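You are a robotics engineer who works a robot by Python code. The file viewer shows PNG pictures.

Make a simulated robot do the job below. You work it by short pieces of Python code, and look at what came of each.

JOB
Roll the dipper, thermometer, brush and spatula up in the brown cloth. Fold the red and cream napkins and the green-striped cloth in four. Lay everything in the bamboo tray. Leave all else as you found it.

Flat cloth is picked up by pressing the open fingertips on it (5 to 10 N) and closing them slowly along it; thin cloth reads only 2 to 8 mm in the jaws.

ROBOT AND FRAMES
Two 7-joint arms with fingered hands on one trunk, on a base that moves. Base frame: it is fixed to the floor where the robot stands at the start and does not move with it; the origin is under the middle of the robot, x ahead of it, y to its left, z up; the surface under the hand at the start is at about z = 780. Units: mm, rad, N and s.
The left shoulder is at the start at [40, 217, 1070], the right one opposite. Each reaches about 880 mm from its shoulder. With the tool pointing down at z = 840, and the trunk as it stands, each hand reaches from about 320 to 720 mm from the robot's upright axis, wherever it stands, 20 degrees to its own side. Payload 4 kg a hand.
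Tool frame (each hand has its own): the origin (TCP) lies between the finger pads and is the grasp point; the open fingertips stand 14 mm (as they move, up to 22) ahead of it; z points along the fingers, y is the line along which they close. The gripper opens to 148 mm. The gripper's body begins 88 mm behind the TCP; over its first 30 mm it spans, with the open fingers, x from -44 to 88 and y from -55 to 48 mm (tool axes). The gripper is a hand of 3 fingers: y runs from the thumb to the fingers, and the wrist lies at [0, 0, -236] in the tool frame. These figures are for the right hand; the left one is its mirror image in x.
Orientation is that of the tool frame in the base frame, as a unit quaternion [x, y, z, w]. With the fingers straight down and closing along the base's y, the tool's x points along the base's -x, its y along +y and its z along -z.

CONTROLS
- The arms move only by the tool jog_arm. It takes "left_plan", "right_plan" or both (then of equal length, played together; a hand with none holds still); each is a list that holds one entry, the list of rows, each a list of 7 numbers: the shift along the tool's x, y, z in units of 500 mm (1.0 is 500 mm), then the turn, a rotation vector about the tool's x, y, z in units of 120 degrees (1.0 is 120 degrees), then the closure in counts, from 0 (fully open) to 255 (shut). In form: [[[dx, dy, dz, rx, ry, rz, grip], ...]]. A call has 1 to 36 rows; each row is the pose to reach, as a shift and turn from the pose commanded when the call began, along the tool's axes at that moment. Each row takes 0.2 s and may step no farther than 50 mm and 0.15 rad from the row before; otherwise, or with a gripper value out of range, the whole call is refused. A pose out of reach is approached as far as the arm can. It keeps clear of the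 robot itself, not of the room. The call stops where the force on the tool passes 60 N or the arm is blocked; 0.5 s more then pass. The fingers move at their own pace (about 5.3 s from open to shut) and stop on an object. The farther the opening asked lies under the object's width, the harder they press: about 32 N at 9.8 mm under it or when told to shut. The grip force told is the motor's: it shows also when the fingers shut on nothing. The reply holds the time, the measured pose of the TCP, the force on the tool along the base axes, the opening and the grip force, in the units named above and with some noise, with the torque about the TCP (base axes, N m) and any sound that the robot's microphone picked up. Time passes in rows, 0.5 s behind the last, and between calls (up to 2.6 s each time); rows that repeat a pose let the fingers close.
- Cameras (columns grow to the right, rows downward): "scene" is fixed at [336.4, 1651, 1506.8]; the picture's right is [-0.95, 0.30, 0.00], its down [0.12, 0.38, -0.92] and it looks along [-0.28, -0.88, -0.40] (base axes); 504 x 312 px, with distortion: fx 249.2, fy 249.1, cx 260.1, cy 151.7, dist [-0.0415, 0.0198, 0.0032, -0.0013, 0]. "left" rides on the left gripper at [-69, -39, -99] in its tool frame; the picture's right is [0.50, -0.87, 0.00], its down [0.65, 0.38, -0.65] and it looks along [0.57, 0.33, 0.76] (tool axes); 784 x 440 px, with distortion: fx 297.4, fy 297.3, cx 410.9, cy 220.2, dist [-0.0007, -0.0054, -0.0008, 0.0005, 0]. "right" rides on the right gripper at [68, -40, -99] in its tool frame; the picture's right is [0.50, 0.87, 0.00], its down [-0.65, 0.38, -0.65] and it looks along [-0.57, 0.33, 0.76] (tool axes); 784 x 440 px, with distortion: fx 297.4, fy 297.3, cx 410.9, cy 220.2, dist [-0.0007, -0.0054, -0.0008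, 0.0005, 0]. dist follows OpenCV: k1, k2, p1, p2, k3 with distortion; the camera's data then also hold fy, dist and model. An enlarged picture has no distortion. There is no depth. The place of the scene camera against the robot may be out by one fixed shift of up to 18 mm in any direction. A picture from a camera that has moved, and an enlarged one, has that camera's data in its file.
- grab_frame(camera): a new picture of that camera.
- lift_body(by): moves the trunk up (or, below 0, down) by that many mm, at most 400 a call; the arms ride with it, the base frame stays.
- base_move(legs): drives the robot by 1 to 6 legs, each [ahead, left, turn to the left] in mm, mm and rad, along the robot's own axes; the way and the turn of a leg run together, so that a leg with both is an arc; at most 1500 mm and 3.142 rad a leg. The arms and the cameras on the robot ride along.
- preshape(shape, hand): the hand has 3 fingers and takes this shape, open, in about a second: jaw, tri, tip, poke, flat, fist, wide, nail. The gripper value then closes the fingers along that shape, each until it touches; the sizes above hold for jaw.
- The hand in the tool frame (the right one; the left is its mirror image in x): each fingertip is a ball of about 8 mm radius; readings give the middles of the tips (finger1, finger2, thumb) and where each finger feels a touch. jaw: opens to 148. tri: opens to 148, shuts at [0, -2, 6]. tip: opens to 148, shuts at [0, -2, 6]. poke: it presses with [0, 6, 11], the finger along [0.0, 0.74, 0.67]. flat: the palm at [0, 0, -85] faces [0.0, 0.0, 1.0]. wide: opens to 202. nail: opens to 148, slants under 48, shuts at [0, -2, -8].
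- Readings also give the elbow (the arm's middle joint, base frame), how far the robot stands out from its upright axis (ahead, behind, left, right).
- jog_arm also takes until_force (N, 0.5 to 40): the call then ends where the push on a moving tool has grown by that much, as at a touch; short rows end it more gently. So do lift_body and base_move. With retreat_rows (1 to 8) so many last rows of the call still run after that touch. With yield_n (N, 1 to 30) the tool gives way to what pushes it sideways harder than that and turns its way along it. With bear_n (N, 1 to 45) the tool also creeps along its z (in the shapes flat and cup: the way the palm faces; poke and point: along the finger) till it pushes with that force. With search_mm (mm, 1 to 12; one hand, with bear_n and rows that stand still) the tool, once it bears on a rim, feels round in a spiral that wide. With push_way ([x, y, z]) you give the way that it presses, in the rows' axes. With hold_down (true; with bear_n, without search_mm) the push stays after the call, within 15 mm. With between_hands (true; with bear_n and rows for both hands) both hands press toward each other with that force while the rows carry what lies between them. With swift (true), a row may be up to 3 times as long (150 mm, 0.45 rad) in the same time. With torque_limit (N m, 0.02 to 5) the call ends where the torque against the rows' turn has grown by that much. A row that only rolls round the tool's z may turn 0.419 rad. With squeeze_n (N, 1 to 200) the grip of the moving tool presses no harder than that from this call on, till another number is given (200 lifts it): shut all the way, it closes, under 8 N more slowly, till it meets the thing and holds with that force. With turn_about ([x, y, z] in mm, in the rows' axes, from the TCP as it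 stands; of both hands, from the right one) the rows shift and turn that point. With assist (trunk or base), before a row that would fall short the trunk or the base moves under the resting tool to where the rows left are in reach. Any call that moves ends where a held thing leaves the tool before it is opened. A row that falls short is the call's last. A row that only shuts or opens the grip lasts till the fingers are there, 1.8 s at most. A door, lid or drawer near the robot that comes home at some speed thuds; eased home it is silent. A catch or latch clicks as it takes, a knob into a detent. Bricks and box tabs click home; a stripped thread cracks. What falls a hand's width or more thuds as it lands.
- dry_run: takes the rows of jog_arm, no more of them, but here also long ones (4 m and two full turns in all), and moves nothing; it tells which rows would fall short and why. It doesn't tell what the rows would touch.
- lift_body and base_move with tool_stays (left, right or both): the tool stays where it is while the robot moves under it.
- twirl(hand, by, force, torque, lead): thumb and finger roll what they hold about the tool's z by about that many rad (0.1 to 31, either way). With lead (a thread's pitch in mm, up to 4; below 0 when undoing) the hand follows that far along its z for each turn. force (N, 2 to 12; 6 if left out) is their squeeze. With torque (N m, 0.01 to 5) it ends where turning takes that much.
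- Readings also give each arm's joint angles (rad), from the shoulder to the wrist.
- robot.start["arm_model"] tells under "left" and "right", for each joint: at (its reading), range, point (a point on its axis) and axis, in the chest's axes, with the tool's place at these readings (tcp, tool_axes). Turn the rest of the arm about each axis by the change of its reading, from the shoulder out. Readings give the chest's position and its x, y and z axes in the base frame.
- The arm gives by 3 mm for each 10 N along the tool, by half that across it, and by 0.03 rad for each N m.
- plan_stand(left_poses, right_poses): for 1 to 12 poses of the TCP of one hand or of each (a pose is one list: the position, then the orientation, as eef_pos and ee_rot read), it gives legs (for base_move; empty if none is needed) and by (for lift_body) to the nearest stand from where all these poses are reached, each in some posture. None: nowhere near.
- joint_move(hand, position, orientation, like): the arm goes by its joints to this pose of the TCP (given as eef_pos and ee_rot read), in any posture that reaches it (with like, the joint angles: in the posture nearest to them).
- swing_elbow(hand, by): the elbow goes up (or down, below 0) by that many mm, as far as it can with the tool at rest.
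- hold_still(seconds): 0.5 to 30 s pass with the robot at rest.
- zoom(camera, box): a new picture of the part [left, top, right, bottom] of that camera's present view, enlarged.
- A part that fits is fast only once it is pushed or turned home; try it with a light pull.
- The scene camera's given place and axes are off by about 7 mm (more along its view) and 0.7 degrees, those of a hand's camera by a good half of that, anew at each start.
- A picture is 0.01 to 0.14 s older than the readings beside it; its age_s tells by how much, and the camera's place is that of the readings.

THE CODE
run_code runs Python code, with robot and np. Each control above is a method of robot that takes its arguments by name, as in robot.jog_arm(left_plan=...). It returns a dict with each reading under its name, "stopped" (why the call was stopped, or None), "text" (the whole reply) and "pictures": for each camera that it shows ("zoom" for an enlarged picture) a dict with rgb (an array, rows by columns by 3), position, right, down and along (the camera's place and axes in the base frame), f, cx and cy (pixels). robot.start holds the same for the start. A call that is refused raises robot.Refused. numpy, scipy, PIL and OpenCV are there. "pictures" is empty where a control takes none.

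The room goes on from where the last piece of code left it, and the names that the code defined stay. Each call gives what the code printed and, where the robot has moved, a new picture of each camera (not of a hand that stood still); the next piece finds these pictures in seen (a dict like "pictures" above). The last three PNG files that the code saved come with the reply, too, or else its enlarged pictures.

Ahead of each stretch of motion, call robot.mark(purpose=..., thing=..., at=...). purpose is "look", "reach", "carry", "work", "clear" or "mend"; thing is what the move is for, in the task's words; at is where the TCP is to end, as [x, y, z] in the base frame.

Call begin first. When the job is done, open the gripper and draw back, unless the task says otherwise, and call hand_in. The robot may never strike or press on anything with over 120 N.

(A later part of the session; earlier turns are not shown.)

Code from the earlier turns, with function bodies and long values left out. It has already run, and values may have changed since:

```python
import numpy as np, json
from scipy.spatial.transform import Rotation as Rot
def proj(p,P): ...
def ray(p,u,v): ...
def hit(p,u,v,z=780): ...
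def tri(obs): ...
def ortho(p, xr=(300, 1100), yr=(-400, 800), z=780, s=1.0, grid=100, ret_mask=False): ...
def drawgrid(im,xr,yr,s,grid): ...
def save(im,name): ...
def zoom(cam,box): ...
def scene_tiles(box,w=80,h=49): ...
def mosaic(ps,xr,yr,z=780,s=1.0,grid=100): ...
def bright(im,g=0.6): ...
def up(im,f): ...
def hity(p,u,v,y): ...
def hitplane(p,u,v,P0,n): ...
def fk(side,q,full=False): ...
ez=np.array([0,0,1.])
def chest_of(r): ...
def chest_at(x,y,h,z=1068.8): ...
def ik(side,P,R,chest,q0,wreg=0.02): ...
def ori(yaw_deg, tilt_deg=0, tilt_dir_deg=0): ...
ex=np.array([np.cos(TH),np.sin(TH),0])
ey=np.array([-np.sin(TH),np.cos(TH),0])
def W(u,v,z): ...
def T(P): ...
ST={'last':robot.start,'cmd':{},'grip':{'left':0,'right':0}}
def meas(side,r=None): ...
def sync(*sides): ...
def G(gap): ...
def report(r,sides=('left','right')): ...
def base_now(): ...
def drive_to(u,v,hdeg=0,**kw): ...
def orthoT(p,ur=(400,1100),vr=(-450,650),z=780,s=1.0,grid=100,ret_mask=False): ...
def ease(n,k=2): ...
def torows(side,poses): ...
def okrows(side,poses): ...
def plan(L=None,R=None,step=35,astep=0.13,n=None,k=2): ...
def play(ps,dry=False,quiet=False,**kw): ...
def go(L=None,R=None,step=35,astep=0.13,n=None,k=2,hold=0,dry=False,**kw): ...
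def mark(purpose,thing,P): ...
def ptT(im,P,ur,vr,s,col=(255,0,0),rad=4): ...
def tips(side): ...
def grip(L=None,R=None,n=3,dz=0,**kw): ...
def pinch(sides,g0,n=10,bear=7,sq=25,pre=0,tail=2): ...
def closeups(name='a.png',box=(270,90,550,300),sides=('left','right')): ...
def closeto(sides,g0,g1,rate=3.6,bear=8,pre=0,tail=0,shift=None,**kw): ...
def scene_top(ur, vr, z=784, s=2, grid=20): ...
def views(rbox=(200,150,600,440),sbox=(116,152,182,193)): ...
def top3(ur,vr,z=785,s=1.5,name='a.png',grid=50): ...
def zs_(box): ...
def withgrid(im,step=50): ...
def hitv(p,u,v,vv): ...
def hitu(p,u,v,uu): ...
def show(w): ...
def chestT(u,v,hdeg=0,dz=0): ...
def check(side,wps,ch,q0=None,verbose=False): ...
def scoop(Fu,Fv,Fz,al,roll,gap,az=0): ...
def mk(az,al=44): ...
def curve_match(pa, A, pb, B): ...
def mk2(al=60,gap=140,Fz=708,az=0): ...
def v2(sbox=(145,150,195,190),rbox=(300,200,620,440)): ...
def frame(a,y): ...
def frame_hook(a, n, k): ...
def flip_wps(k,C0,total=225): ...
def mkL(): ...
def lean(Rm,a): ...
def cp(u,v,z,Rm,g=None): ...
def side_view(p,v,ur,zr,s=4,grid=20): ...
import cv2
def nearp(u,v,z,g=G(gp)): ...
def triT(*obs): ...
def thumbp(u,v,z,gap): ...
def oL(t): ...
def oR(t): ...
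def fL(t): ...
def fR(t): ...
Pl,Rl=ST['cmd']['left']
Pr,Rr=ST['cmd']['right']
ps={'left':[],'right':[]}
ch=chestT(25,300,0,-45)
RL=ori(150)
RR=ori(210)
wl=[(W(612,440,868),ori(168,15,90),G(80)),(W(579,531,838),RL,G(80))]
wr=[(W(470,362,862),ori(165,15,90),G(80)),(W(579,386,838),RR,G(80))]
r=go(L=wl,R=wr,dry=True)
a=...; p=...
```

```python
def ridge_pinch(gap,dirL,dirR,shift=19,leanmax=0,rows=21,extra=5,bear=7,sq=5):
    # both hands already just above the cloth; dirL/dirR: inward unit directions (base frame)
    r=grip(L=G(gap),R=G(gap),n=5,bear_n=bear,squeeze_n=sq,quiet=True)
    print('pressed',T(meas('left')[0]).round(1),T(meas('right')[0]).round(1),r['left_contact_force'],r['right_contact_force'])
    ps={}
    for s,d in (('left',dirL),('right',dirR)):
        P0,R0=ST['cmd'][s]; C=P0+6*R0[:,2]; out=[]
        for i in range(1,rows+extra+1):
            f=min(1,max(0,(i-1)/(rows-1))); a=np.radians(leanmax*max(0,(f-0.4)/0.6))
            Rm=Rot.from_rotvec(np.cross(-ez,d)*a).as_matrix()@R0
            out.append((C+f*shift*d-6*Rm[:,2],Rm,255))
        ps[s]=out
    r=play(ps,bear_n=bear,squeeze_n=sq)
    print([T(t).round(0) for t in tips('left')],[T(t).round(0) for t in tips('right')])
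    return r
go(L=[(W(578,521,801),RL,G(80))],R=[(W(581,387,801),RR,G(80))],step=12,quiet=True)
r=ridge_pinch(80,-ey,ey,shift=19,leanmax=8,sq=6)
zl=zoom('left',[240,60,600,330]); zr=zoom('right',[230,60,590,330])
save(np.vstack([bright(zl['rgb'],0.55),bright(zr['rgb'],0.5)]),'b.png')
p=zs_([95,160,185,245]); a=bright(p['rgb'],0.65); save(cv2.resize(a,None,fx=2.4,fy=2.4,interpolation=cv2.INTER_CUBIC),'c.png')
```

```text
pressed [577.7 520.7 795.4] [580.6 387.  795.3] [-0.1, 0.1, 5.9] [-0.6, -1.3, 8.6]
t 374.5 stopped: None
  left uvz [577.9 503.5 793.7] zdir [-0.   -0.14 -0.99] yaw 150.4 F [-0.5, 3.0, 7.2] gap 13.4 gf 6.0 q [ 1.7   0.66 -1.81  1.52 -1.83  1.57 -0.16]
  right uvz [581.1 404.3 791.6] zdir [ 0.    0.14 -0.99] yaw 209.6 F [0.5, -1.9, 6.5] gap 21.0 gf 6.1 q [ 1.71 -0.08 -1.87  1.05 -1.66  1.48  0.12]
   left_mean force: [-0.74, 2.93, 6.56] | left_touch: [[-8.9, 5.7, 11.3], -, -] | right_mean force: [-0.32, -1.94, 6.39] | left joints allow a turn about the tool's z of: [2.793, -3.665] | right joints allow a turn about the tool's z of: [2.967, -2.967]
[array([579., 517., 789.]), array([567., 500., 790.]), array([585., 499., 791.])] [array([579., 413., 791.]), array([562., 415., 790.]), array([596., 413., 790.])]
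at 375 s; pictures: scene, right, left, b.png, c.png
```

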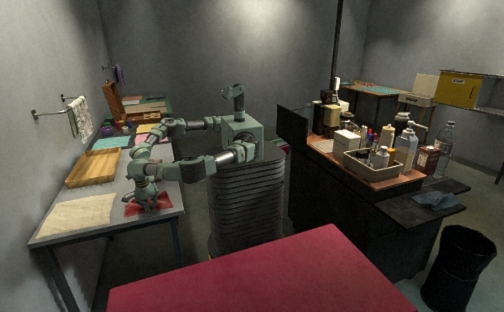

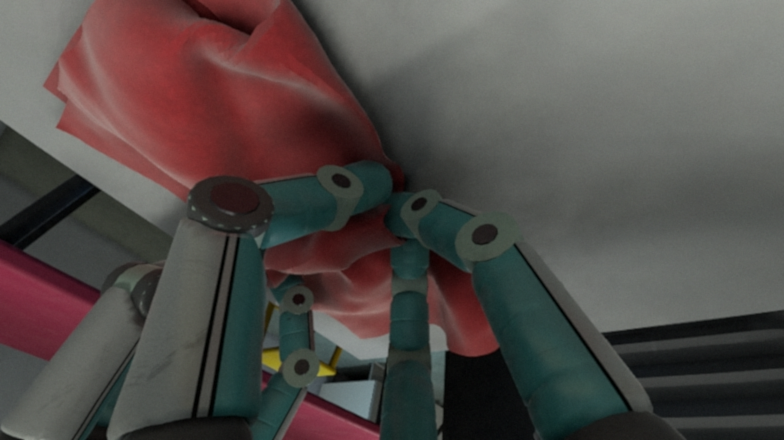

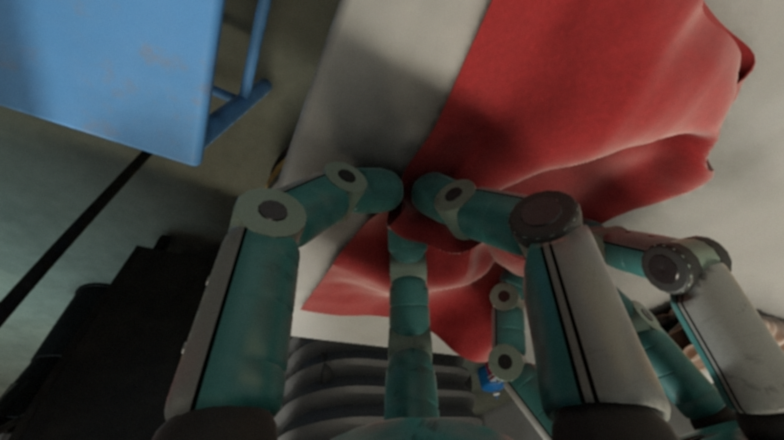

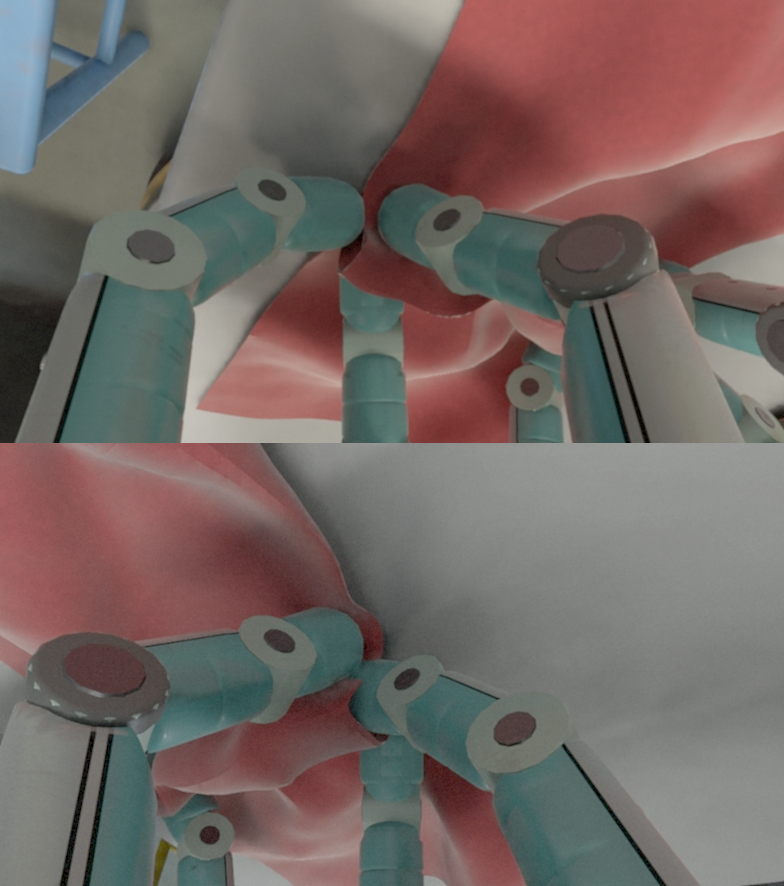

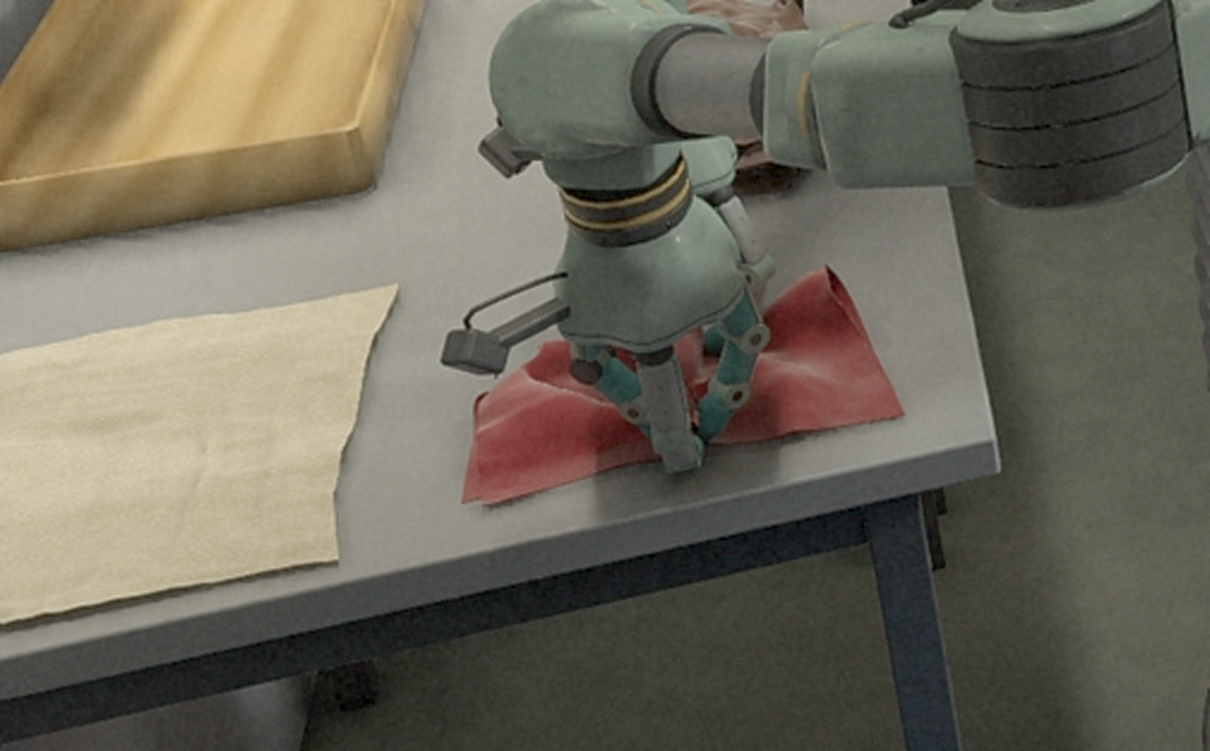

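```python
mark('work','fold the red napkin in four',W(490,545,805))
r=grip(L=255,R=255,n=2,squeeze_n=9,quiet=True)
RL=ST['cmd']['left'][1]; RR=ST['cmd']['right'][1]
go(L=[(W(578,508,815),RL,255),(W(574,513,850),RL,255)],R=[(W(581,401,815),RR,255),(W(576,399,850),RR,255)],step=9,hold=1)
p=zs_([95,160,185,245]); a=bright(p['rgb'],0.65); save(cv2.resize(a,None,fx=2.4,fy=2.4,interpolation=cv2.INTER_CUBIC),'c.png')
```

```text
off right [-0.3  1.1 -4.1]
t 377.5 stopped: None
  left uvz [573.5 512.5 846.7] zdir [-0.   -0.14 -0.99] yaw 150.4 F [-0.7, 0.4, 0.2] gap 11.2 gf 8.6 q [ 1.81  0.69 -1.81  1.54 -1.79  1.67 -0.22]
  right uvz [575.7 400.1 845.9] zdir [-0.    0.14 -0.99] yaw 209.6 F [0.1, -0.2, -1.3] gap 17.4 gf 9.2 q [ 1.8  -0.05 -1.84  1.1  -1.62  1.55  0.11]
   left joints allow a turn about the tool's z of: [2.793, -3.316] | right joints allow a turn about the tool's z of: [2.967, -2.967]
at 378 s; pictures: scene, right, left, c.png
```

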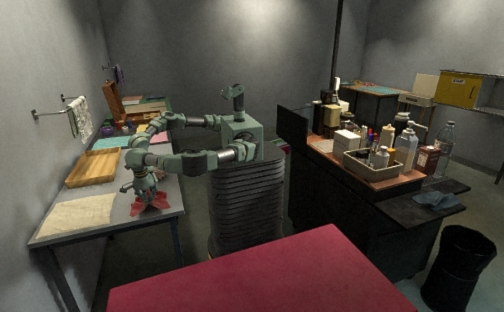

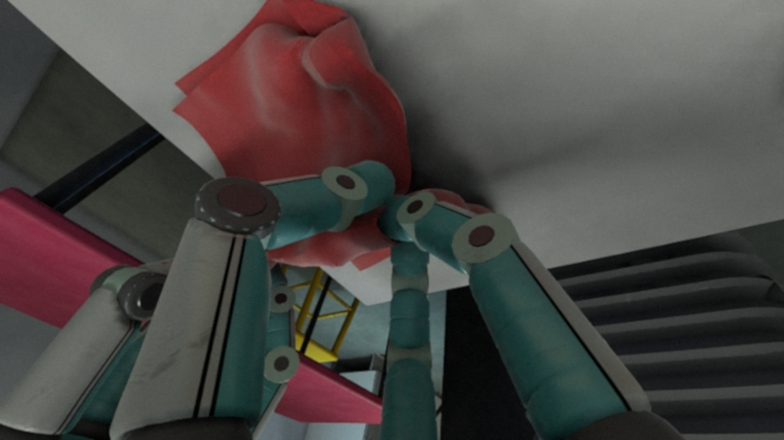

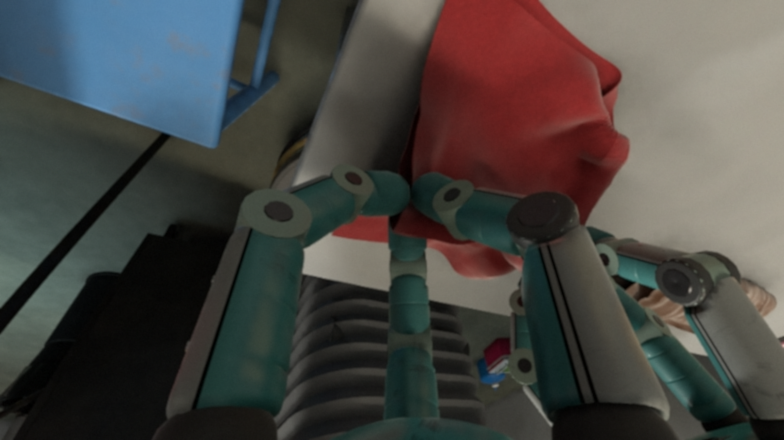

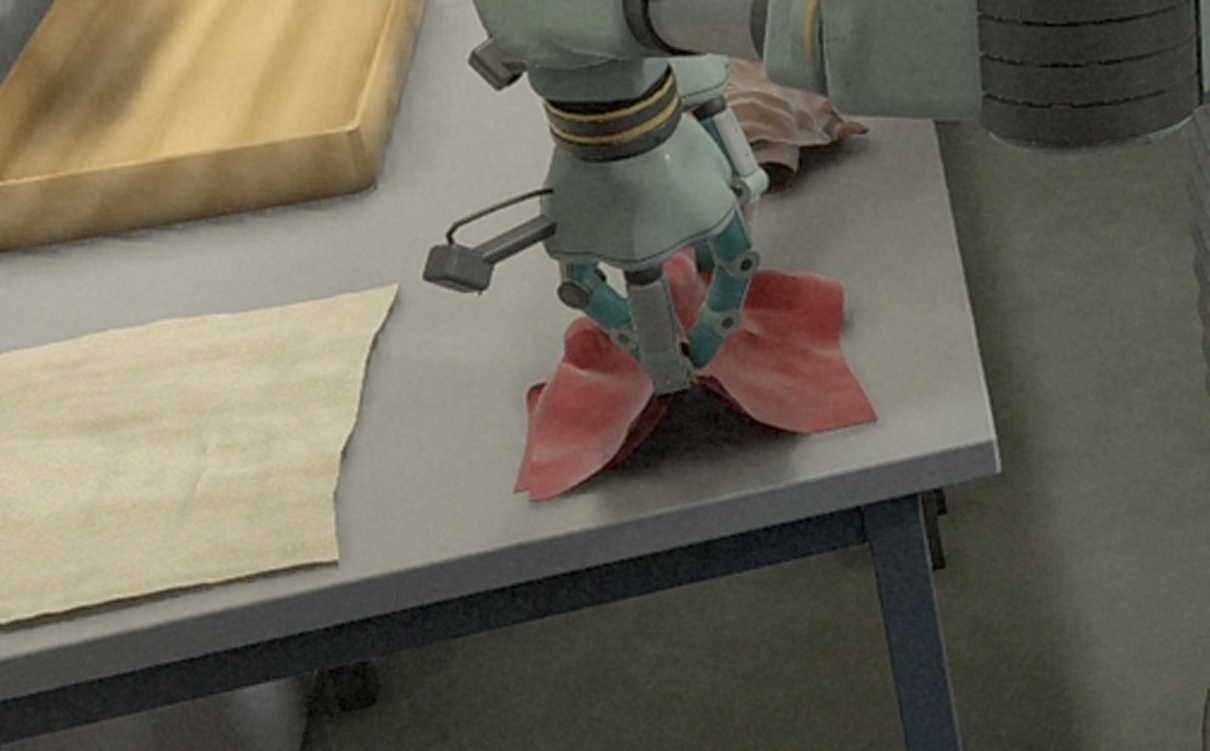

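```python
wl=[(W(560,520,890),RL,255),(W(480,535,905),RL,255),(W(385,545,900),RL,255),(W(350,546,880),RL,255)]
wr=[(W(561,406,890),RR,255),(W(480,421,905),RR,255),(W(385,431,900),RR,255),(W(350,432,880),RR,255)]
ch=chest_of(ST['last'])
print(check('left',wl,ch),check('right',wr,ch))
r=go(L=wl,R=wr,step=22,dry=True)
if 'every row' in r['text']:
    go(L=wl,R=wr,step=22,hold=1)
    p=zs_([135,150,225,240]); a=bright(p['rgb'],0.65); save(cv2.resize(a,None,fx=2.4,fy=2.4,interpolation=cv2.INTER_CUBIC),'c.png')
    save(side_view(p,540,(240,480),(740,920)),'b.png')
```

```text
(np.float64(0.0), np.float64(0.12)) (np.float64(0.0), np.float64(0.34))
DRY 15 every row is in reach
left fingertips at the last pose, as now bent (base frame): [[310.0, 580.0, 873.0], [302.0, 565.0, 873.0], [318.0, 565.0, 873.0]]
right fingertips at the last pose, as now bent (base frame): [[316.0, 466.0, 882.0], [301.0, 464.0, 879.0], [332.0, 465.0, 879.0]]
t 381.0 stopped: None
  left uvz [349.8 545.7 877. ] zdir [-0.   -0.14 -0.99] yaw 150.4 F [-0.3, 0.6, 0.7] gap 11.2 gf 8.7 q [ 1.98  1.12 -1.74  2.41 -1.8   1.74  0.22]
  right uvz [349.9 431.6 880.4] zdir [ 0.    0.14 -0.99] yaw 209.6 F [-0.1, -0.7, -0.5] gap 17.4 gf 9.0 q [ 1.95 -0.04 -1.67  1.91 -1.7   1.44  0.96]
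   left joints allow a turn about the tool's z of: [3.142, -2.793] | right joints allow a turn about the tool's z of: [2.094, -3.84]
at 381 s; pictures: scene, right, left, c.png, b.png
```

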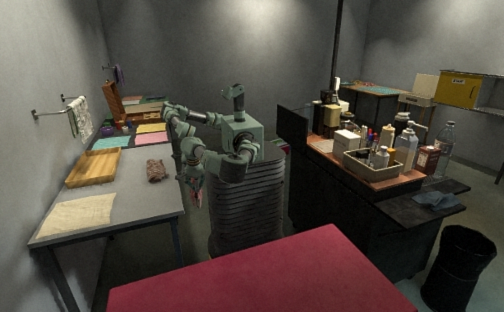

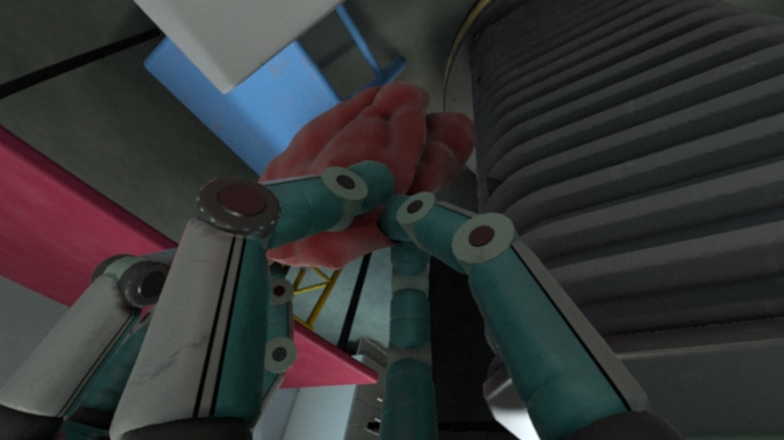

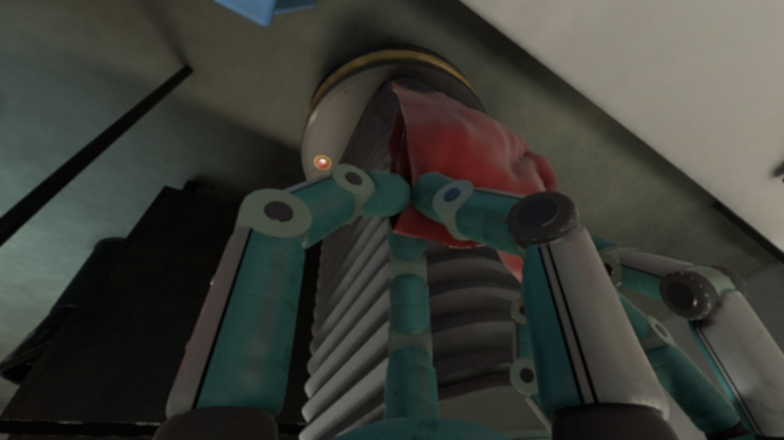

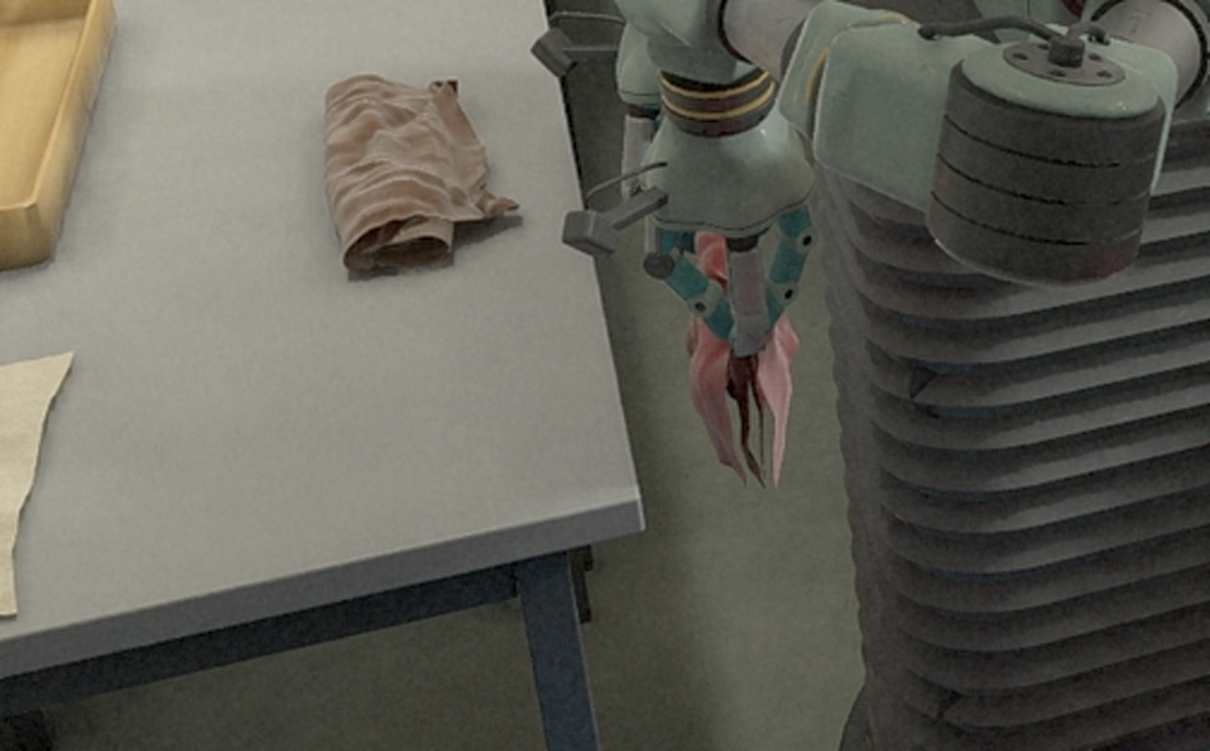

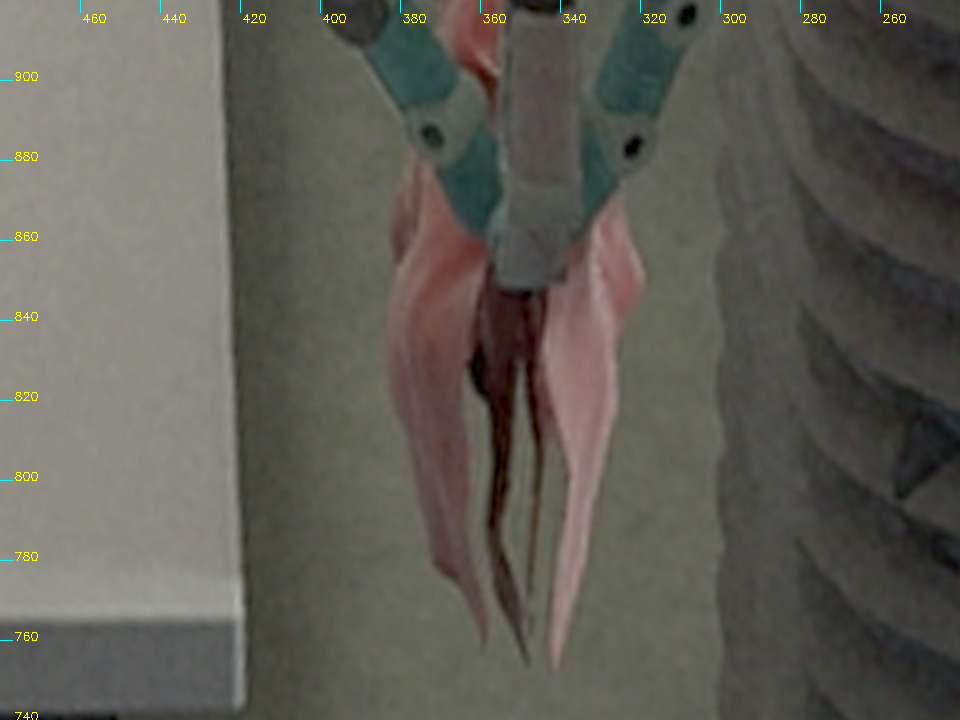

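```python
def back(Rm,t): return Rot.from_rotvec(np.cross(-ez,ex)*np.radians(t)).as_matrix()@Rm
RL0,RR0=RL,RR
pts=[(385,900,3),(470,912,10),(575,906,20),(600,890,27),(585,872,30),(555,848,33),(520,820,35),(492,806,35)]
wl=[cp(u,540,z,back(RL0,t),255) for u,z,t in pts]; wr=[cp(u,427,z,back(RR0,t),255) for u,z,t in pts]
ch=chest_of(ST['last'])
print(check('left',wl,ch),check('right',wr,ch))
r=go(L=wl,R=wr,step=20,dry=True)
if 'every row' in r['text']:
    go(L=wl,R=wr,step=20,hold=1)
    p=zs_([120,160,200,240]); a=bright(p['rgb'],0.65); save(cv2.resize(a,None,fx=2.4,fy=2.4,interpolation=cv2.INTER_CUBIC),'c.png')
    save(side_view(p,550,(400,640),(740,920)),'b.png')
```

```text
(np.float64(0.0), np.float64(0.11)) (np.float64(0.0), np.float64(0.28))
DRY 23 every row is in reach
left fingertips at the last pose, as now bent (base frame): [[451.0, 585.0, 805.0], [444.0, 570.0, 800.0], [458.0, 569.0, 809.0]]
right fingertips at the last pose, as now bent (base frame): [[454.0, 470.0, 812.0], [444.0, 468.0, 800.0], [468.0, 468.0, 817.0]]
t 387.5 stopped: None
  left uvz [487.7 540.6 807.7] zdir [ 0.57 -0.14 -0.81] yaw 143.8 F [0.6, 1.0, -0.4] gap 11.2 gf 8.9 q [ 1.66  1.1  -1.82  2.43 -2.67  1.39  0.53]
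  right uvz [488.4 425.7 811.1] zdir [ 0.57  0.14 -0.81] yaw 216.5 F [-0.3, -0.4, 0.0] gap 17.4 gf 8.9 q [ 1.92 -0.12 -2.01  1.93 -2.46  1.4   1.28]
   left joints allow a turn about the tool's z of: [4.014, -2.967] | right joints allow a turn about the tool's z of: [2.094, -1.745]
at 387 s; pictures: scene, right, left, c.png, b.png
```

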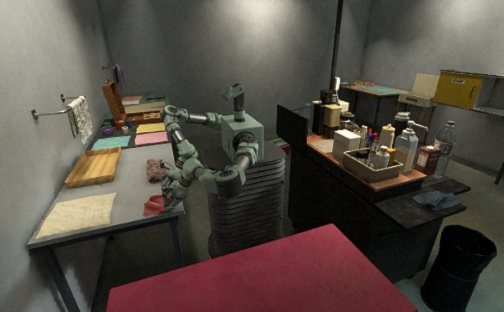

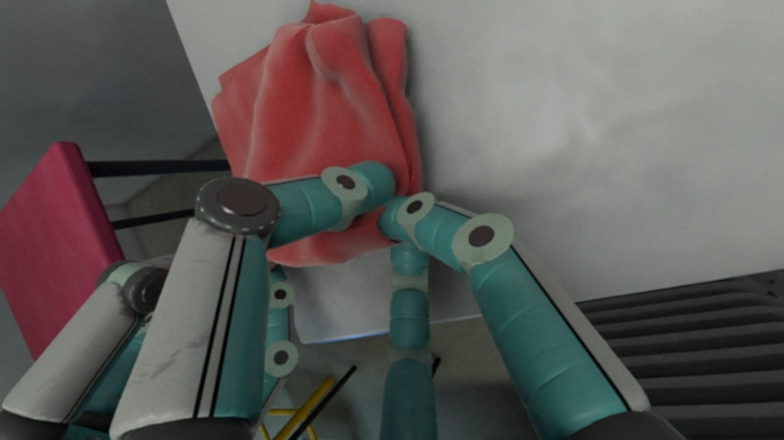

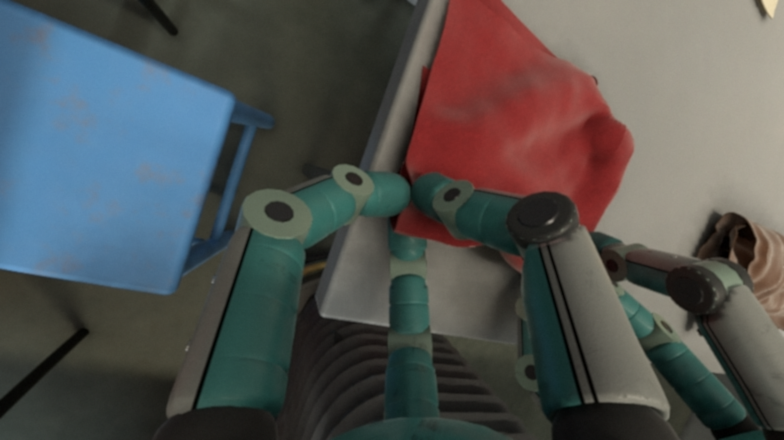

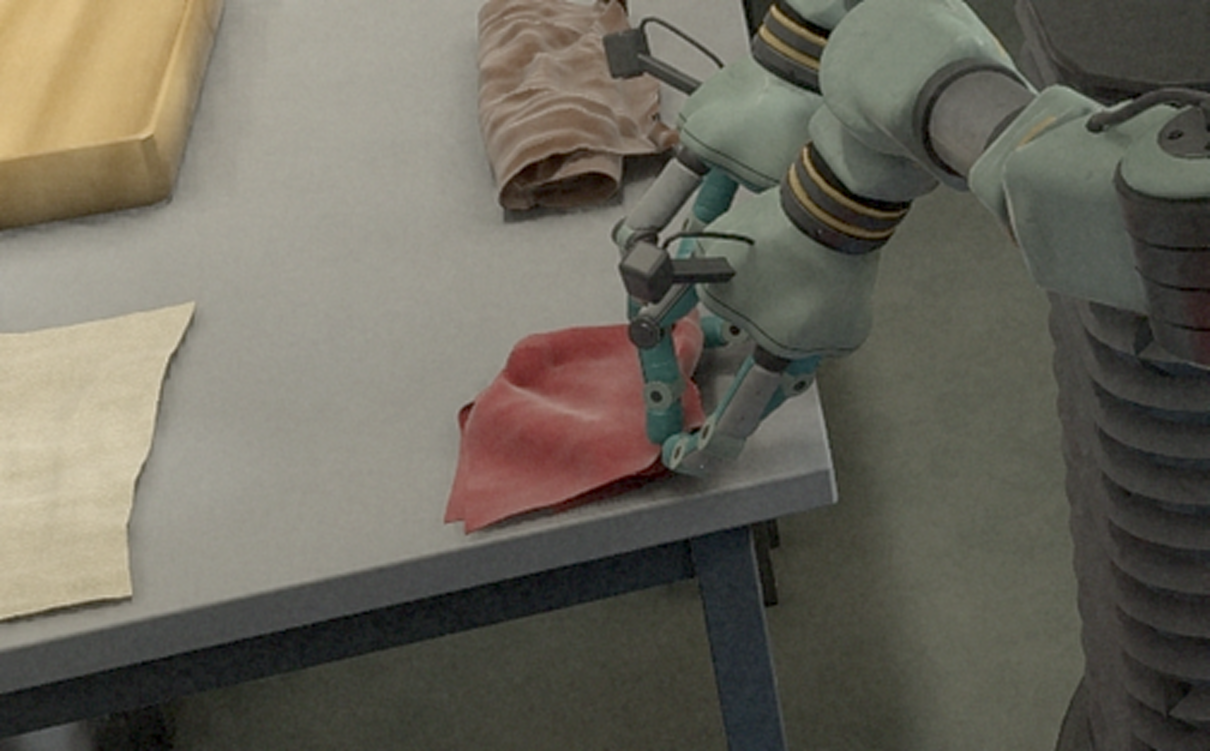

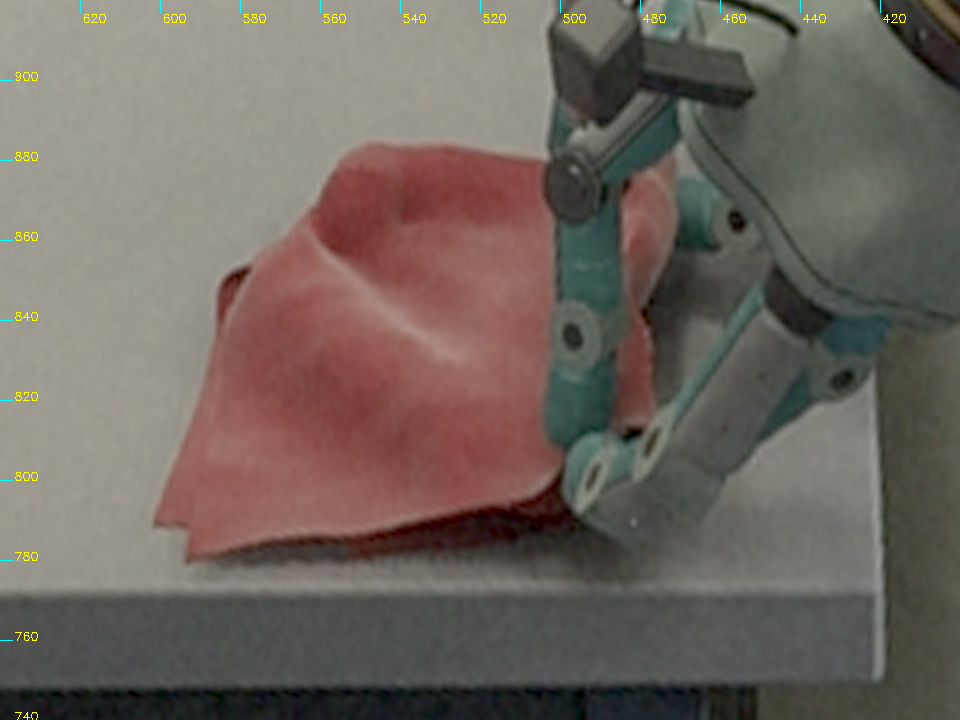

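```python
mark('work','fold the red napkin in four',W(413,528,808))
drive_to(-52,290,0)
pl,pr=top3((380,600),(370,600),z=786,s=2.6,name='a.png')
p=zs_([135,165,205,235]); a=bright(p['rgb'],0.65); save(cv2.resize(a,None,fx=2.4,fy=2.4,interpolation=cv2.INTER_CUBIC),'c.png')
```

```text
base uv [-51.1 288.4] head 0.36
t 389.2 stopped: None
  left uvz [413.1 529.2 807.3] zdir [ 0.57 -0.14 -0.81] yaw 143.9 F [0.8, 0.6, -0.9] gap 11.2 gf 8.8 q [ 1.66  1.1  -1.82  2.42 -2.67  1.39  0.53]
  right uvz [414.  414.5 810.7] zdir [ 0.57  0.14 -0.81] yaw 216.6 F [0.0, -0.7, -0.5] gap 17.4 gf 8.9 q [ 1.92 -0.12 -2.01  1.93 -2.46  1.4   1.28]
at 389 s; pictures: scene, right, left, a.png, c.png
```

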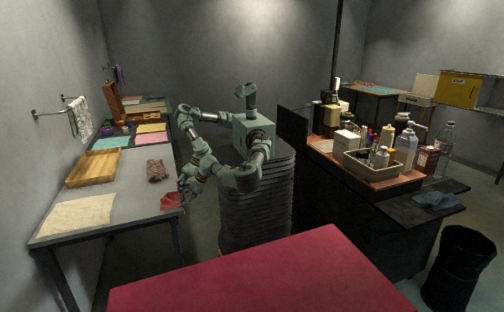

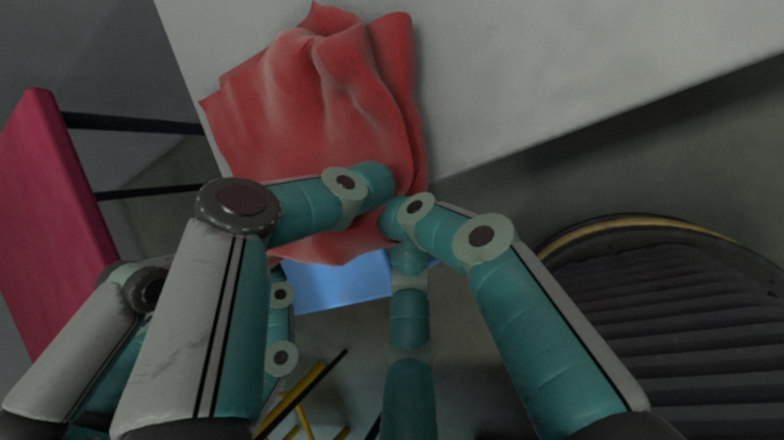

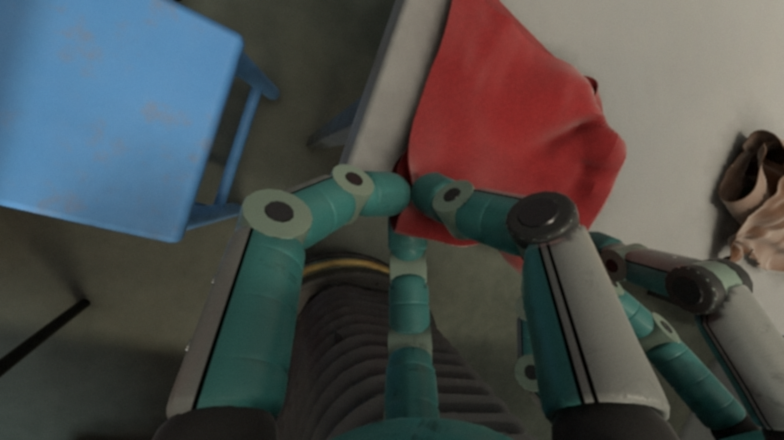

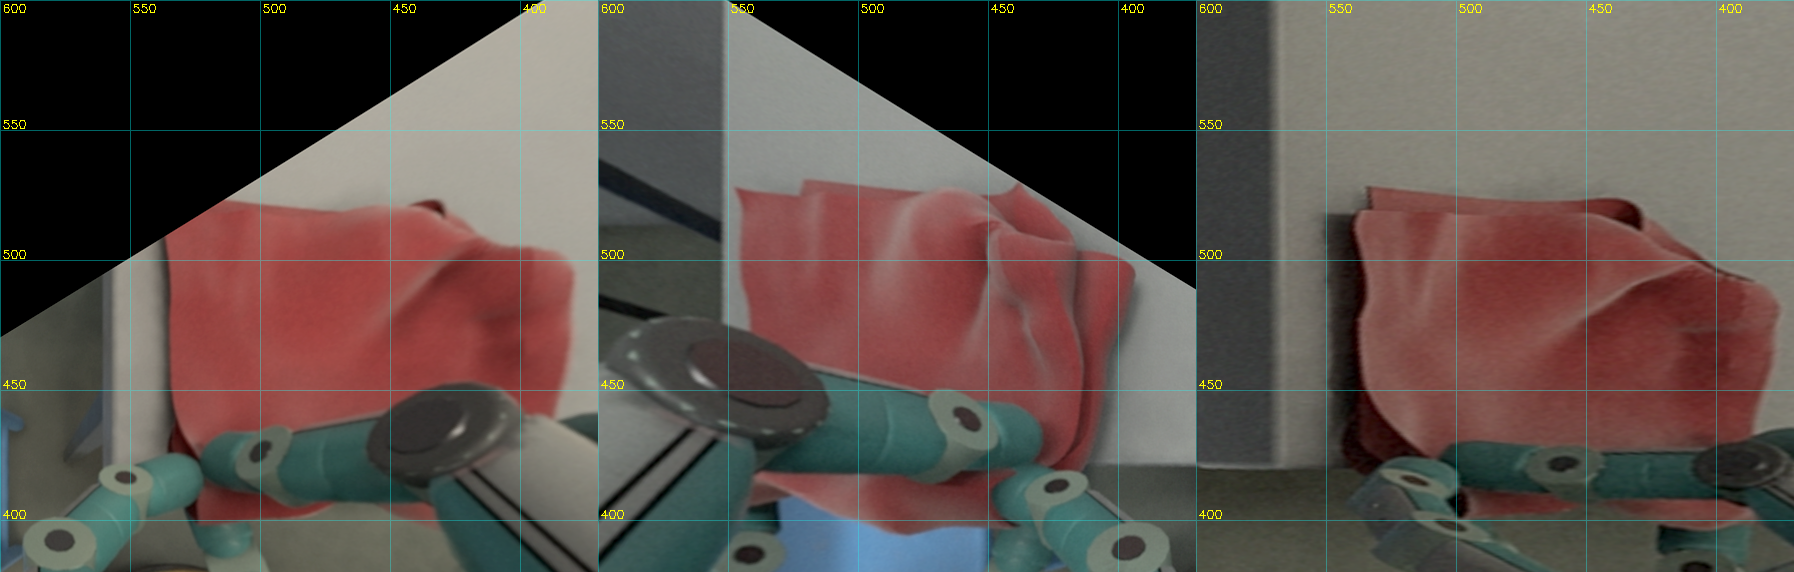

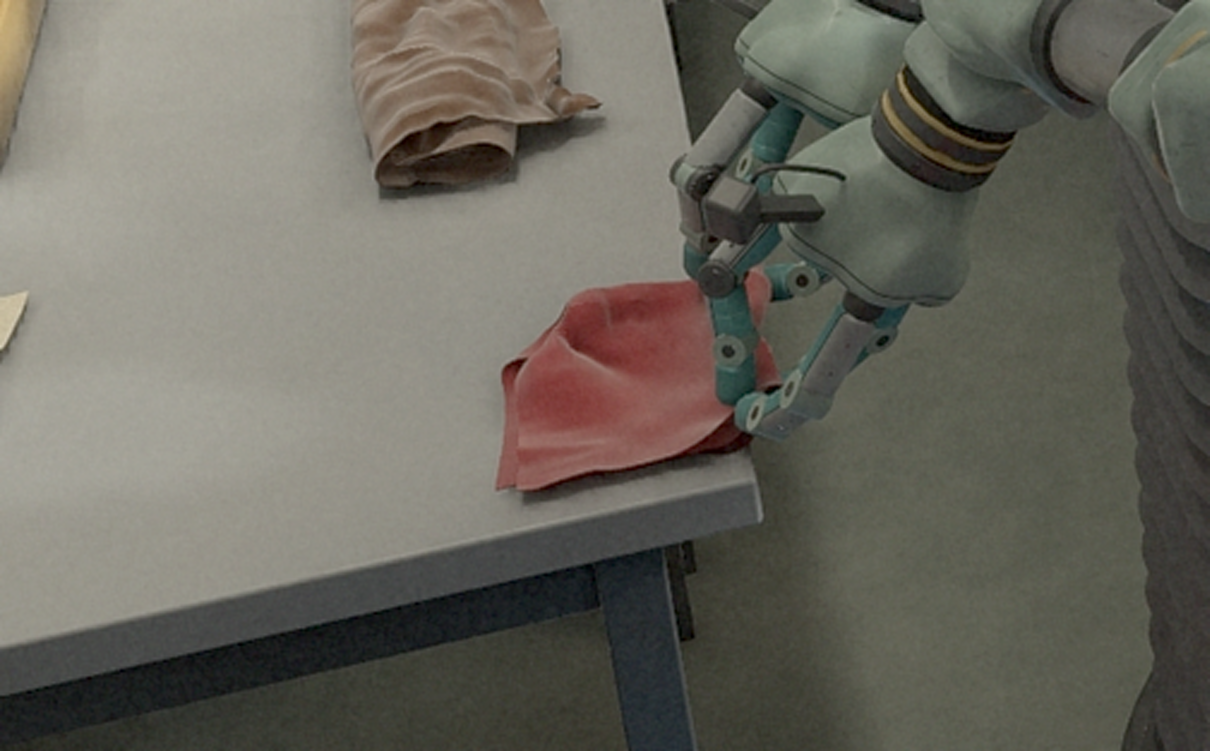

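```python
mark('clear','the red napkin folded in four',W(410,585,850))
Pl,Rl=ST['cmd']['left']; Pr,Rr=ST['cmd']['right']
ps={'left':[],'right':[]}
for i in range(1,10):
    f=min(1,i/8)
    ps['left'].append((Pl+f*(10*ey-3*ex-2*ez),Rl,G(50))); ps['right'].append((Pr+f*(-14*ey-3*ex-2*ez),Rr,G(54)))
play(ps,quiet=True,squeeze_n=9)
go(L=[(Pl+48*ey-4*ex,Rl,G(50)),(Pl+62*ey+45*ez,back(RL0,25),G(50))],R=[(Pr-52*ey-4*ex,Rr,G(54)),(Pr-66*ey+45*ez,back(RR0,25),G(54))],step=12,hold=1)
pl,pr=top3((370,590),(370,600),z=788,s=2.6,name='a.png')
p=zs_([145,180,195,230]); a=bright(p['rgb'],0.65); save(cv2.resize(a,None,fx=2.4,fy=2.4,interpolation=cv2.INTER_CUBIC),'c.png')
```

```text
t 393.9 stopped: None
  left uvz [412.5 591.  852.6] zdir [ 0.42 -0.14 -0.9 ] yaw 146.8 F [-0.1, 0.0, -0.5] gap 49.0 gf 0.1 q [ 1.81  1.23 -1.75  2.24 -2.2   1.44  0.1 ]
  right uvz [413.9 348.1 856.2] zdir [ 0.42  0.14 -0.9 ] yaw 213.3 F [-0.4, 0.3, -1.2] gap 54.6 gf 0.1 q [ 2.    0.12 -1.93  2.01 -2.16  1.31  1.05]
   left joints allow a turn about the tool's z of: [3.316, -2.967] | right joints allow a turn about the tool's z of: [2.618, -4.363]
at 394 s; pictures: scene, right, left, a.png, c.png
```

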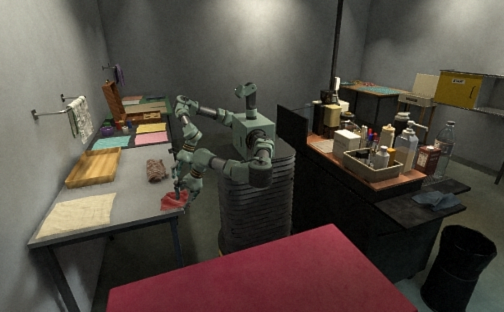

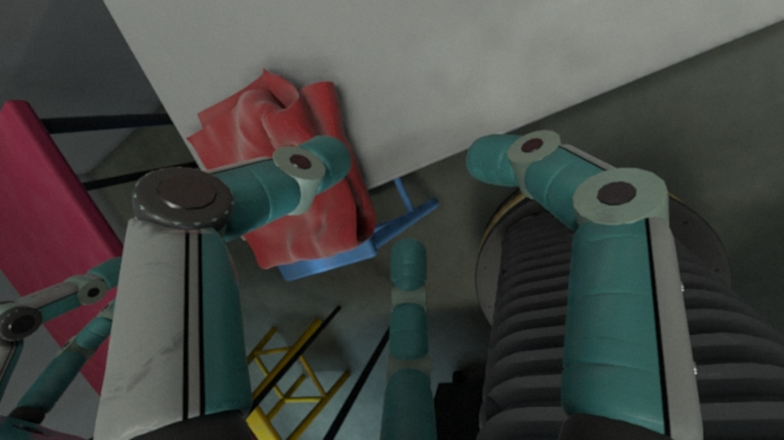

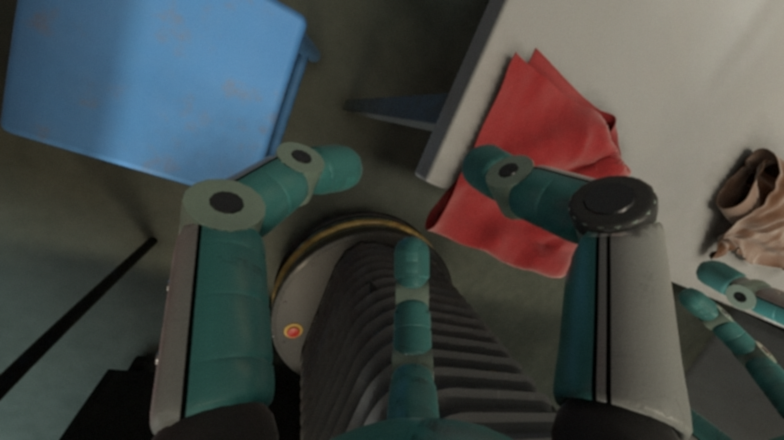

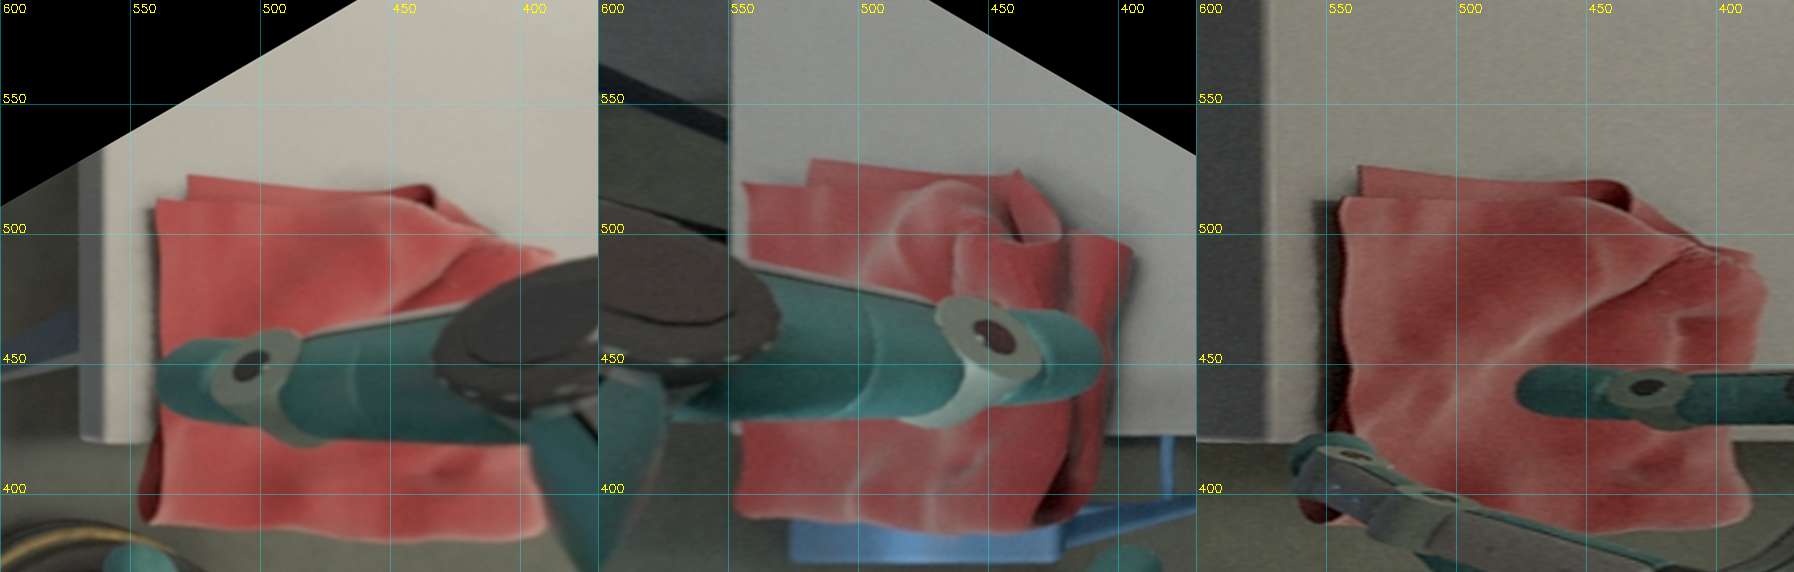

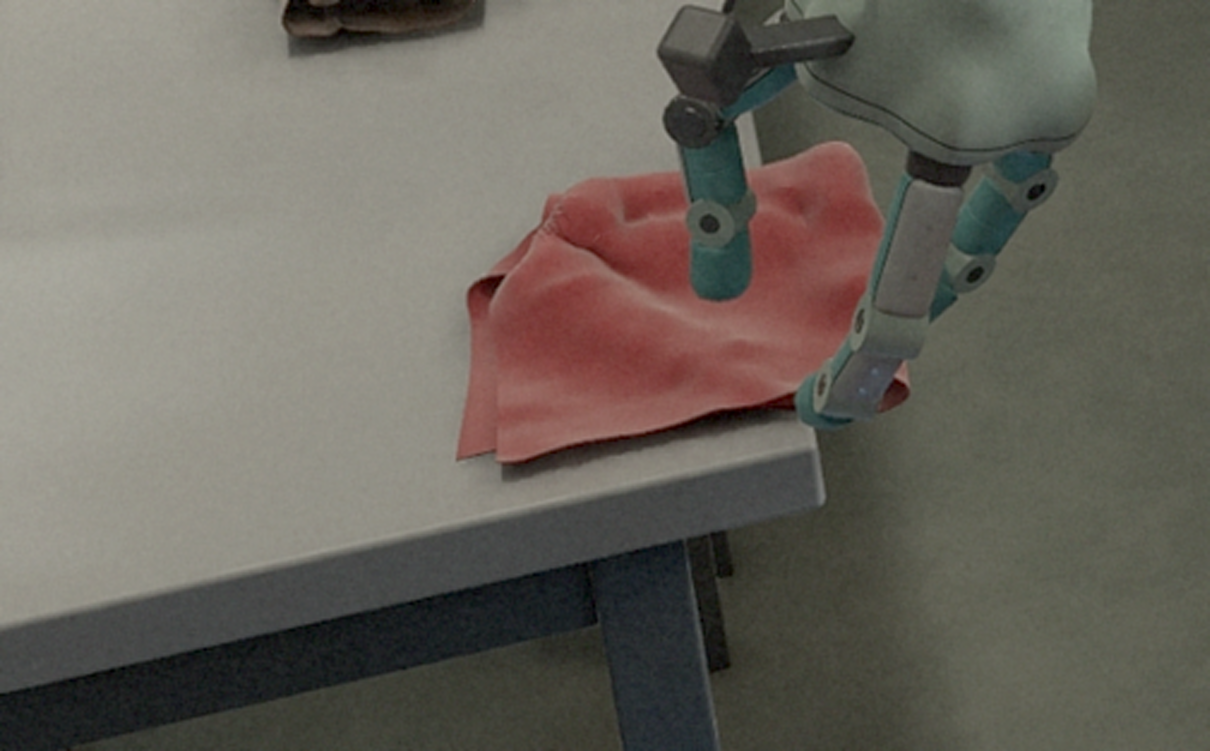

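```python
top3((350,1100),(-100,700),785,0.8,'a.png')
p=robot.grab_frame(camera='scene')['pictures']['scene']
save(cv2.resize(p['rgb'],None,fx=3,fy=3,interpolation=cv2.INTER_CUBIC),'b.png')
z=zs_([22,130,200,255])
```

```text
at 394 s; pictures: a.png, b.png
```

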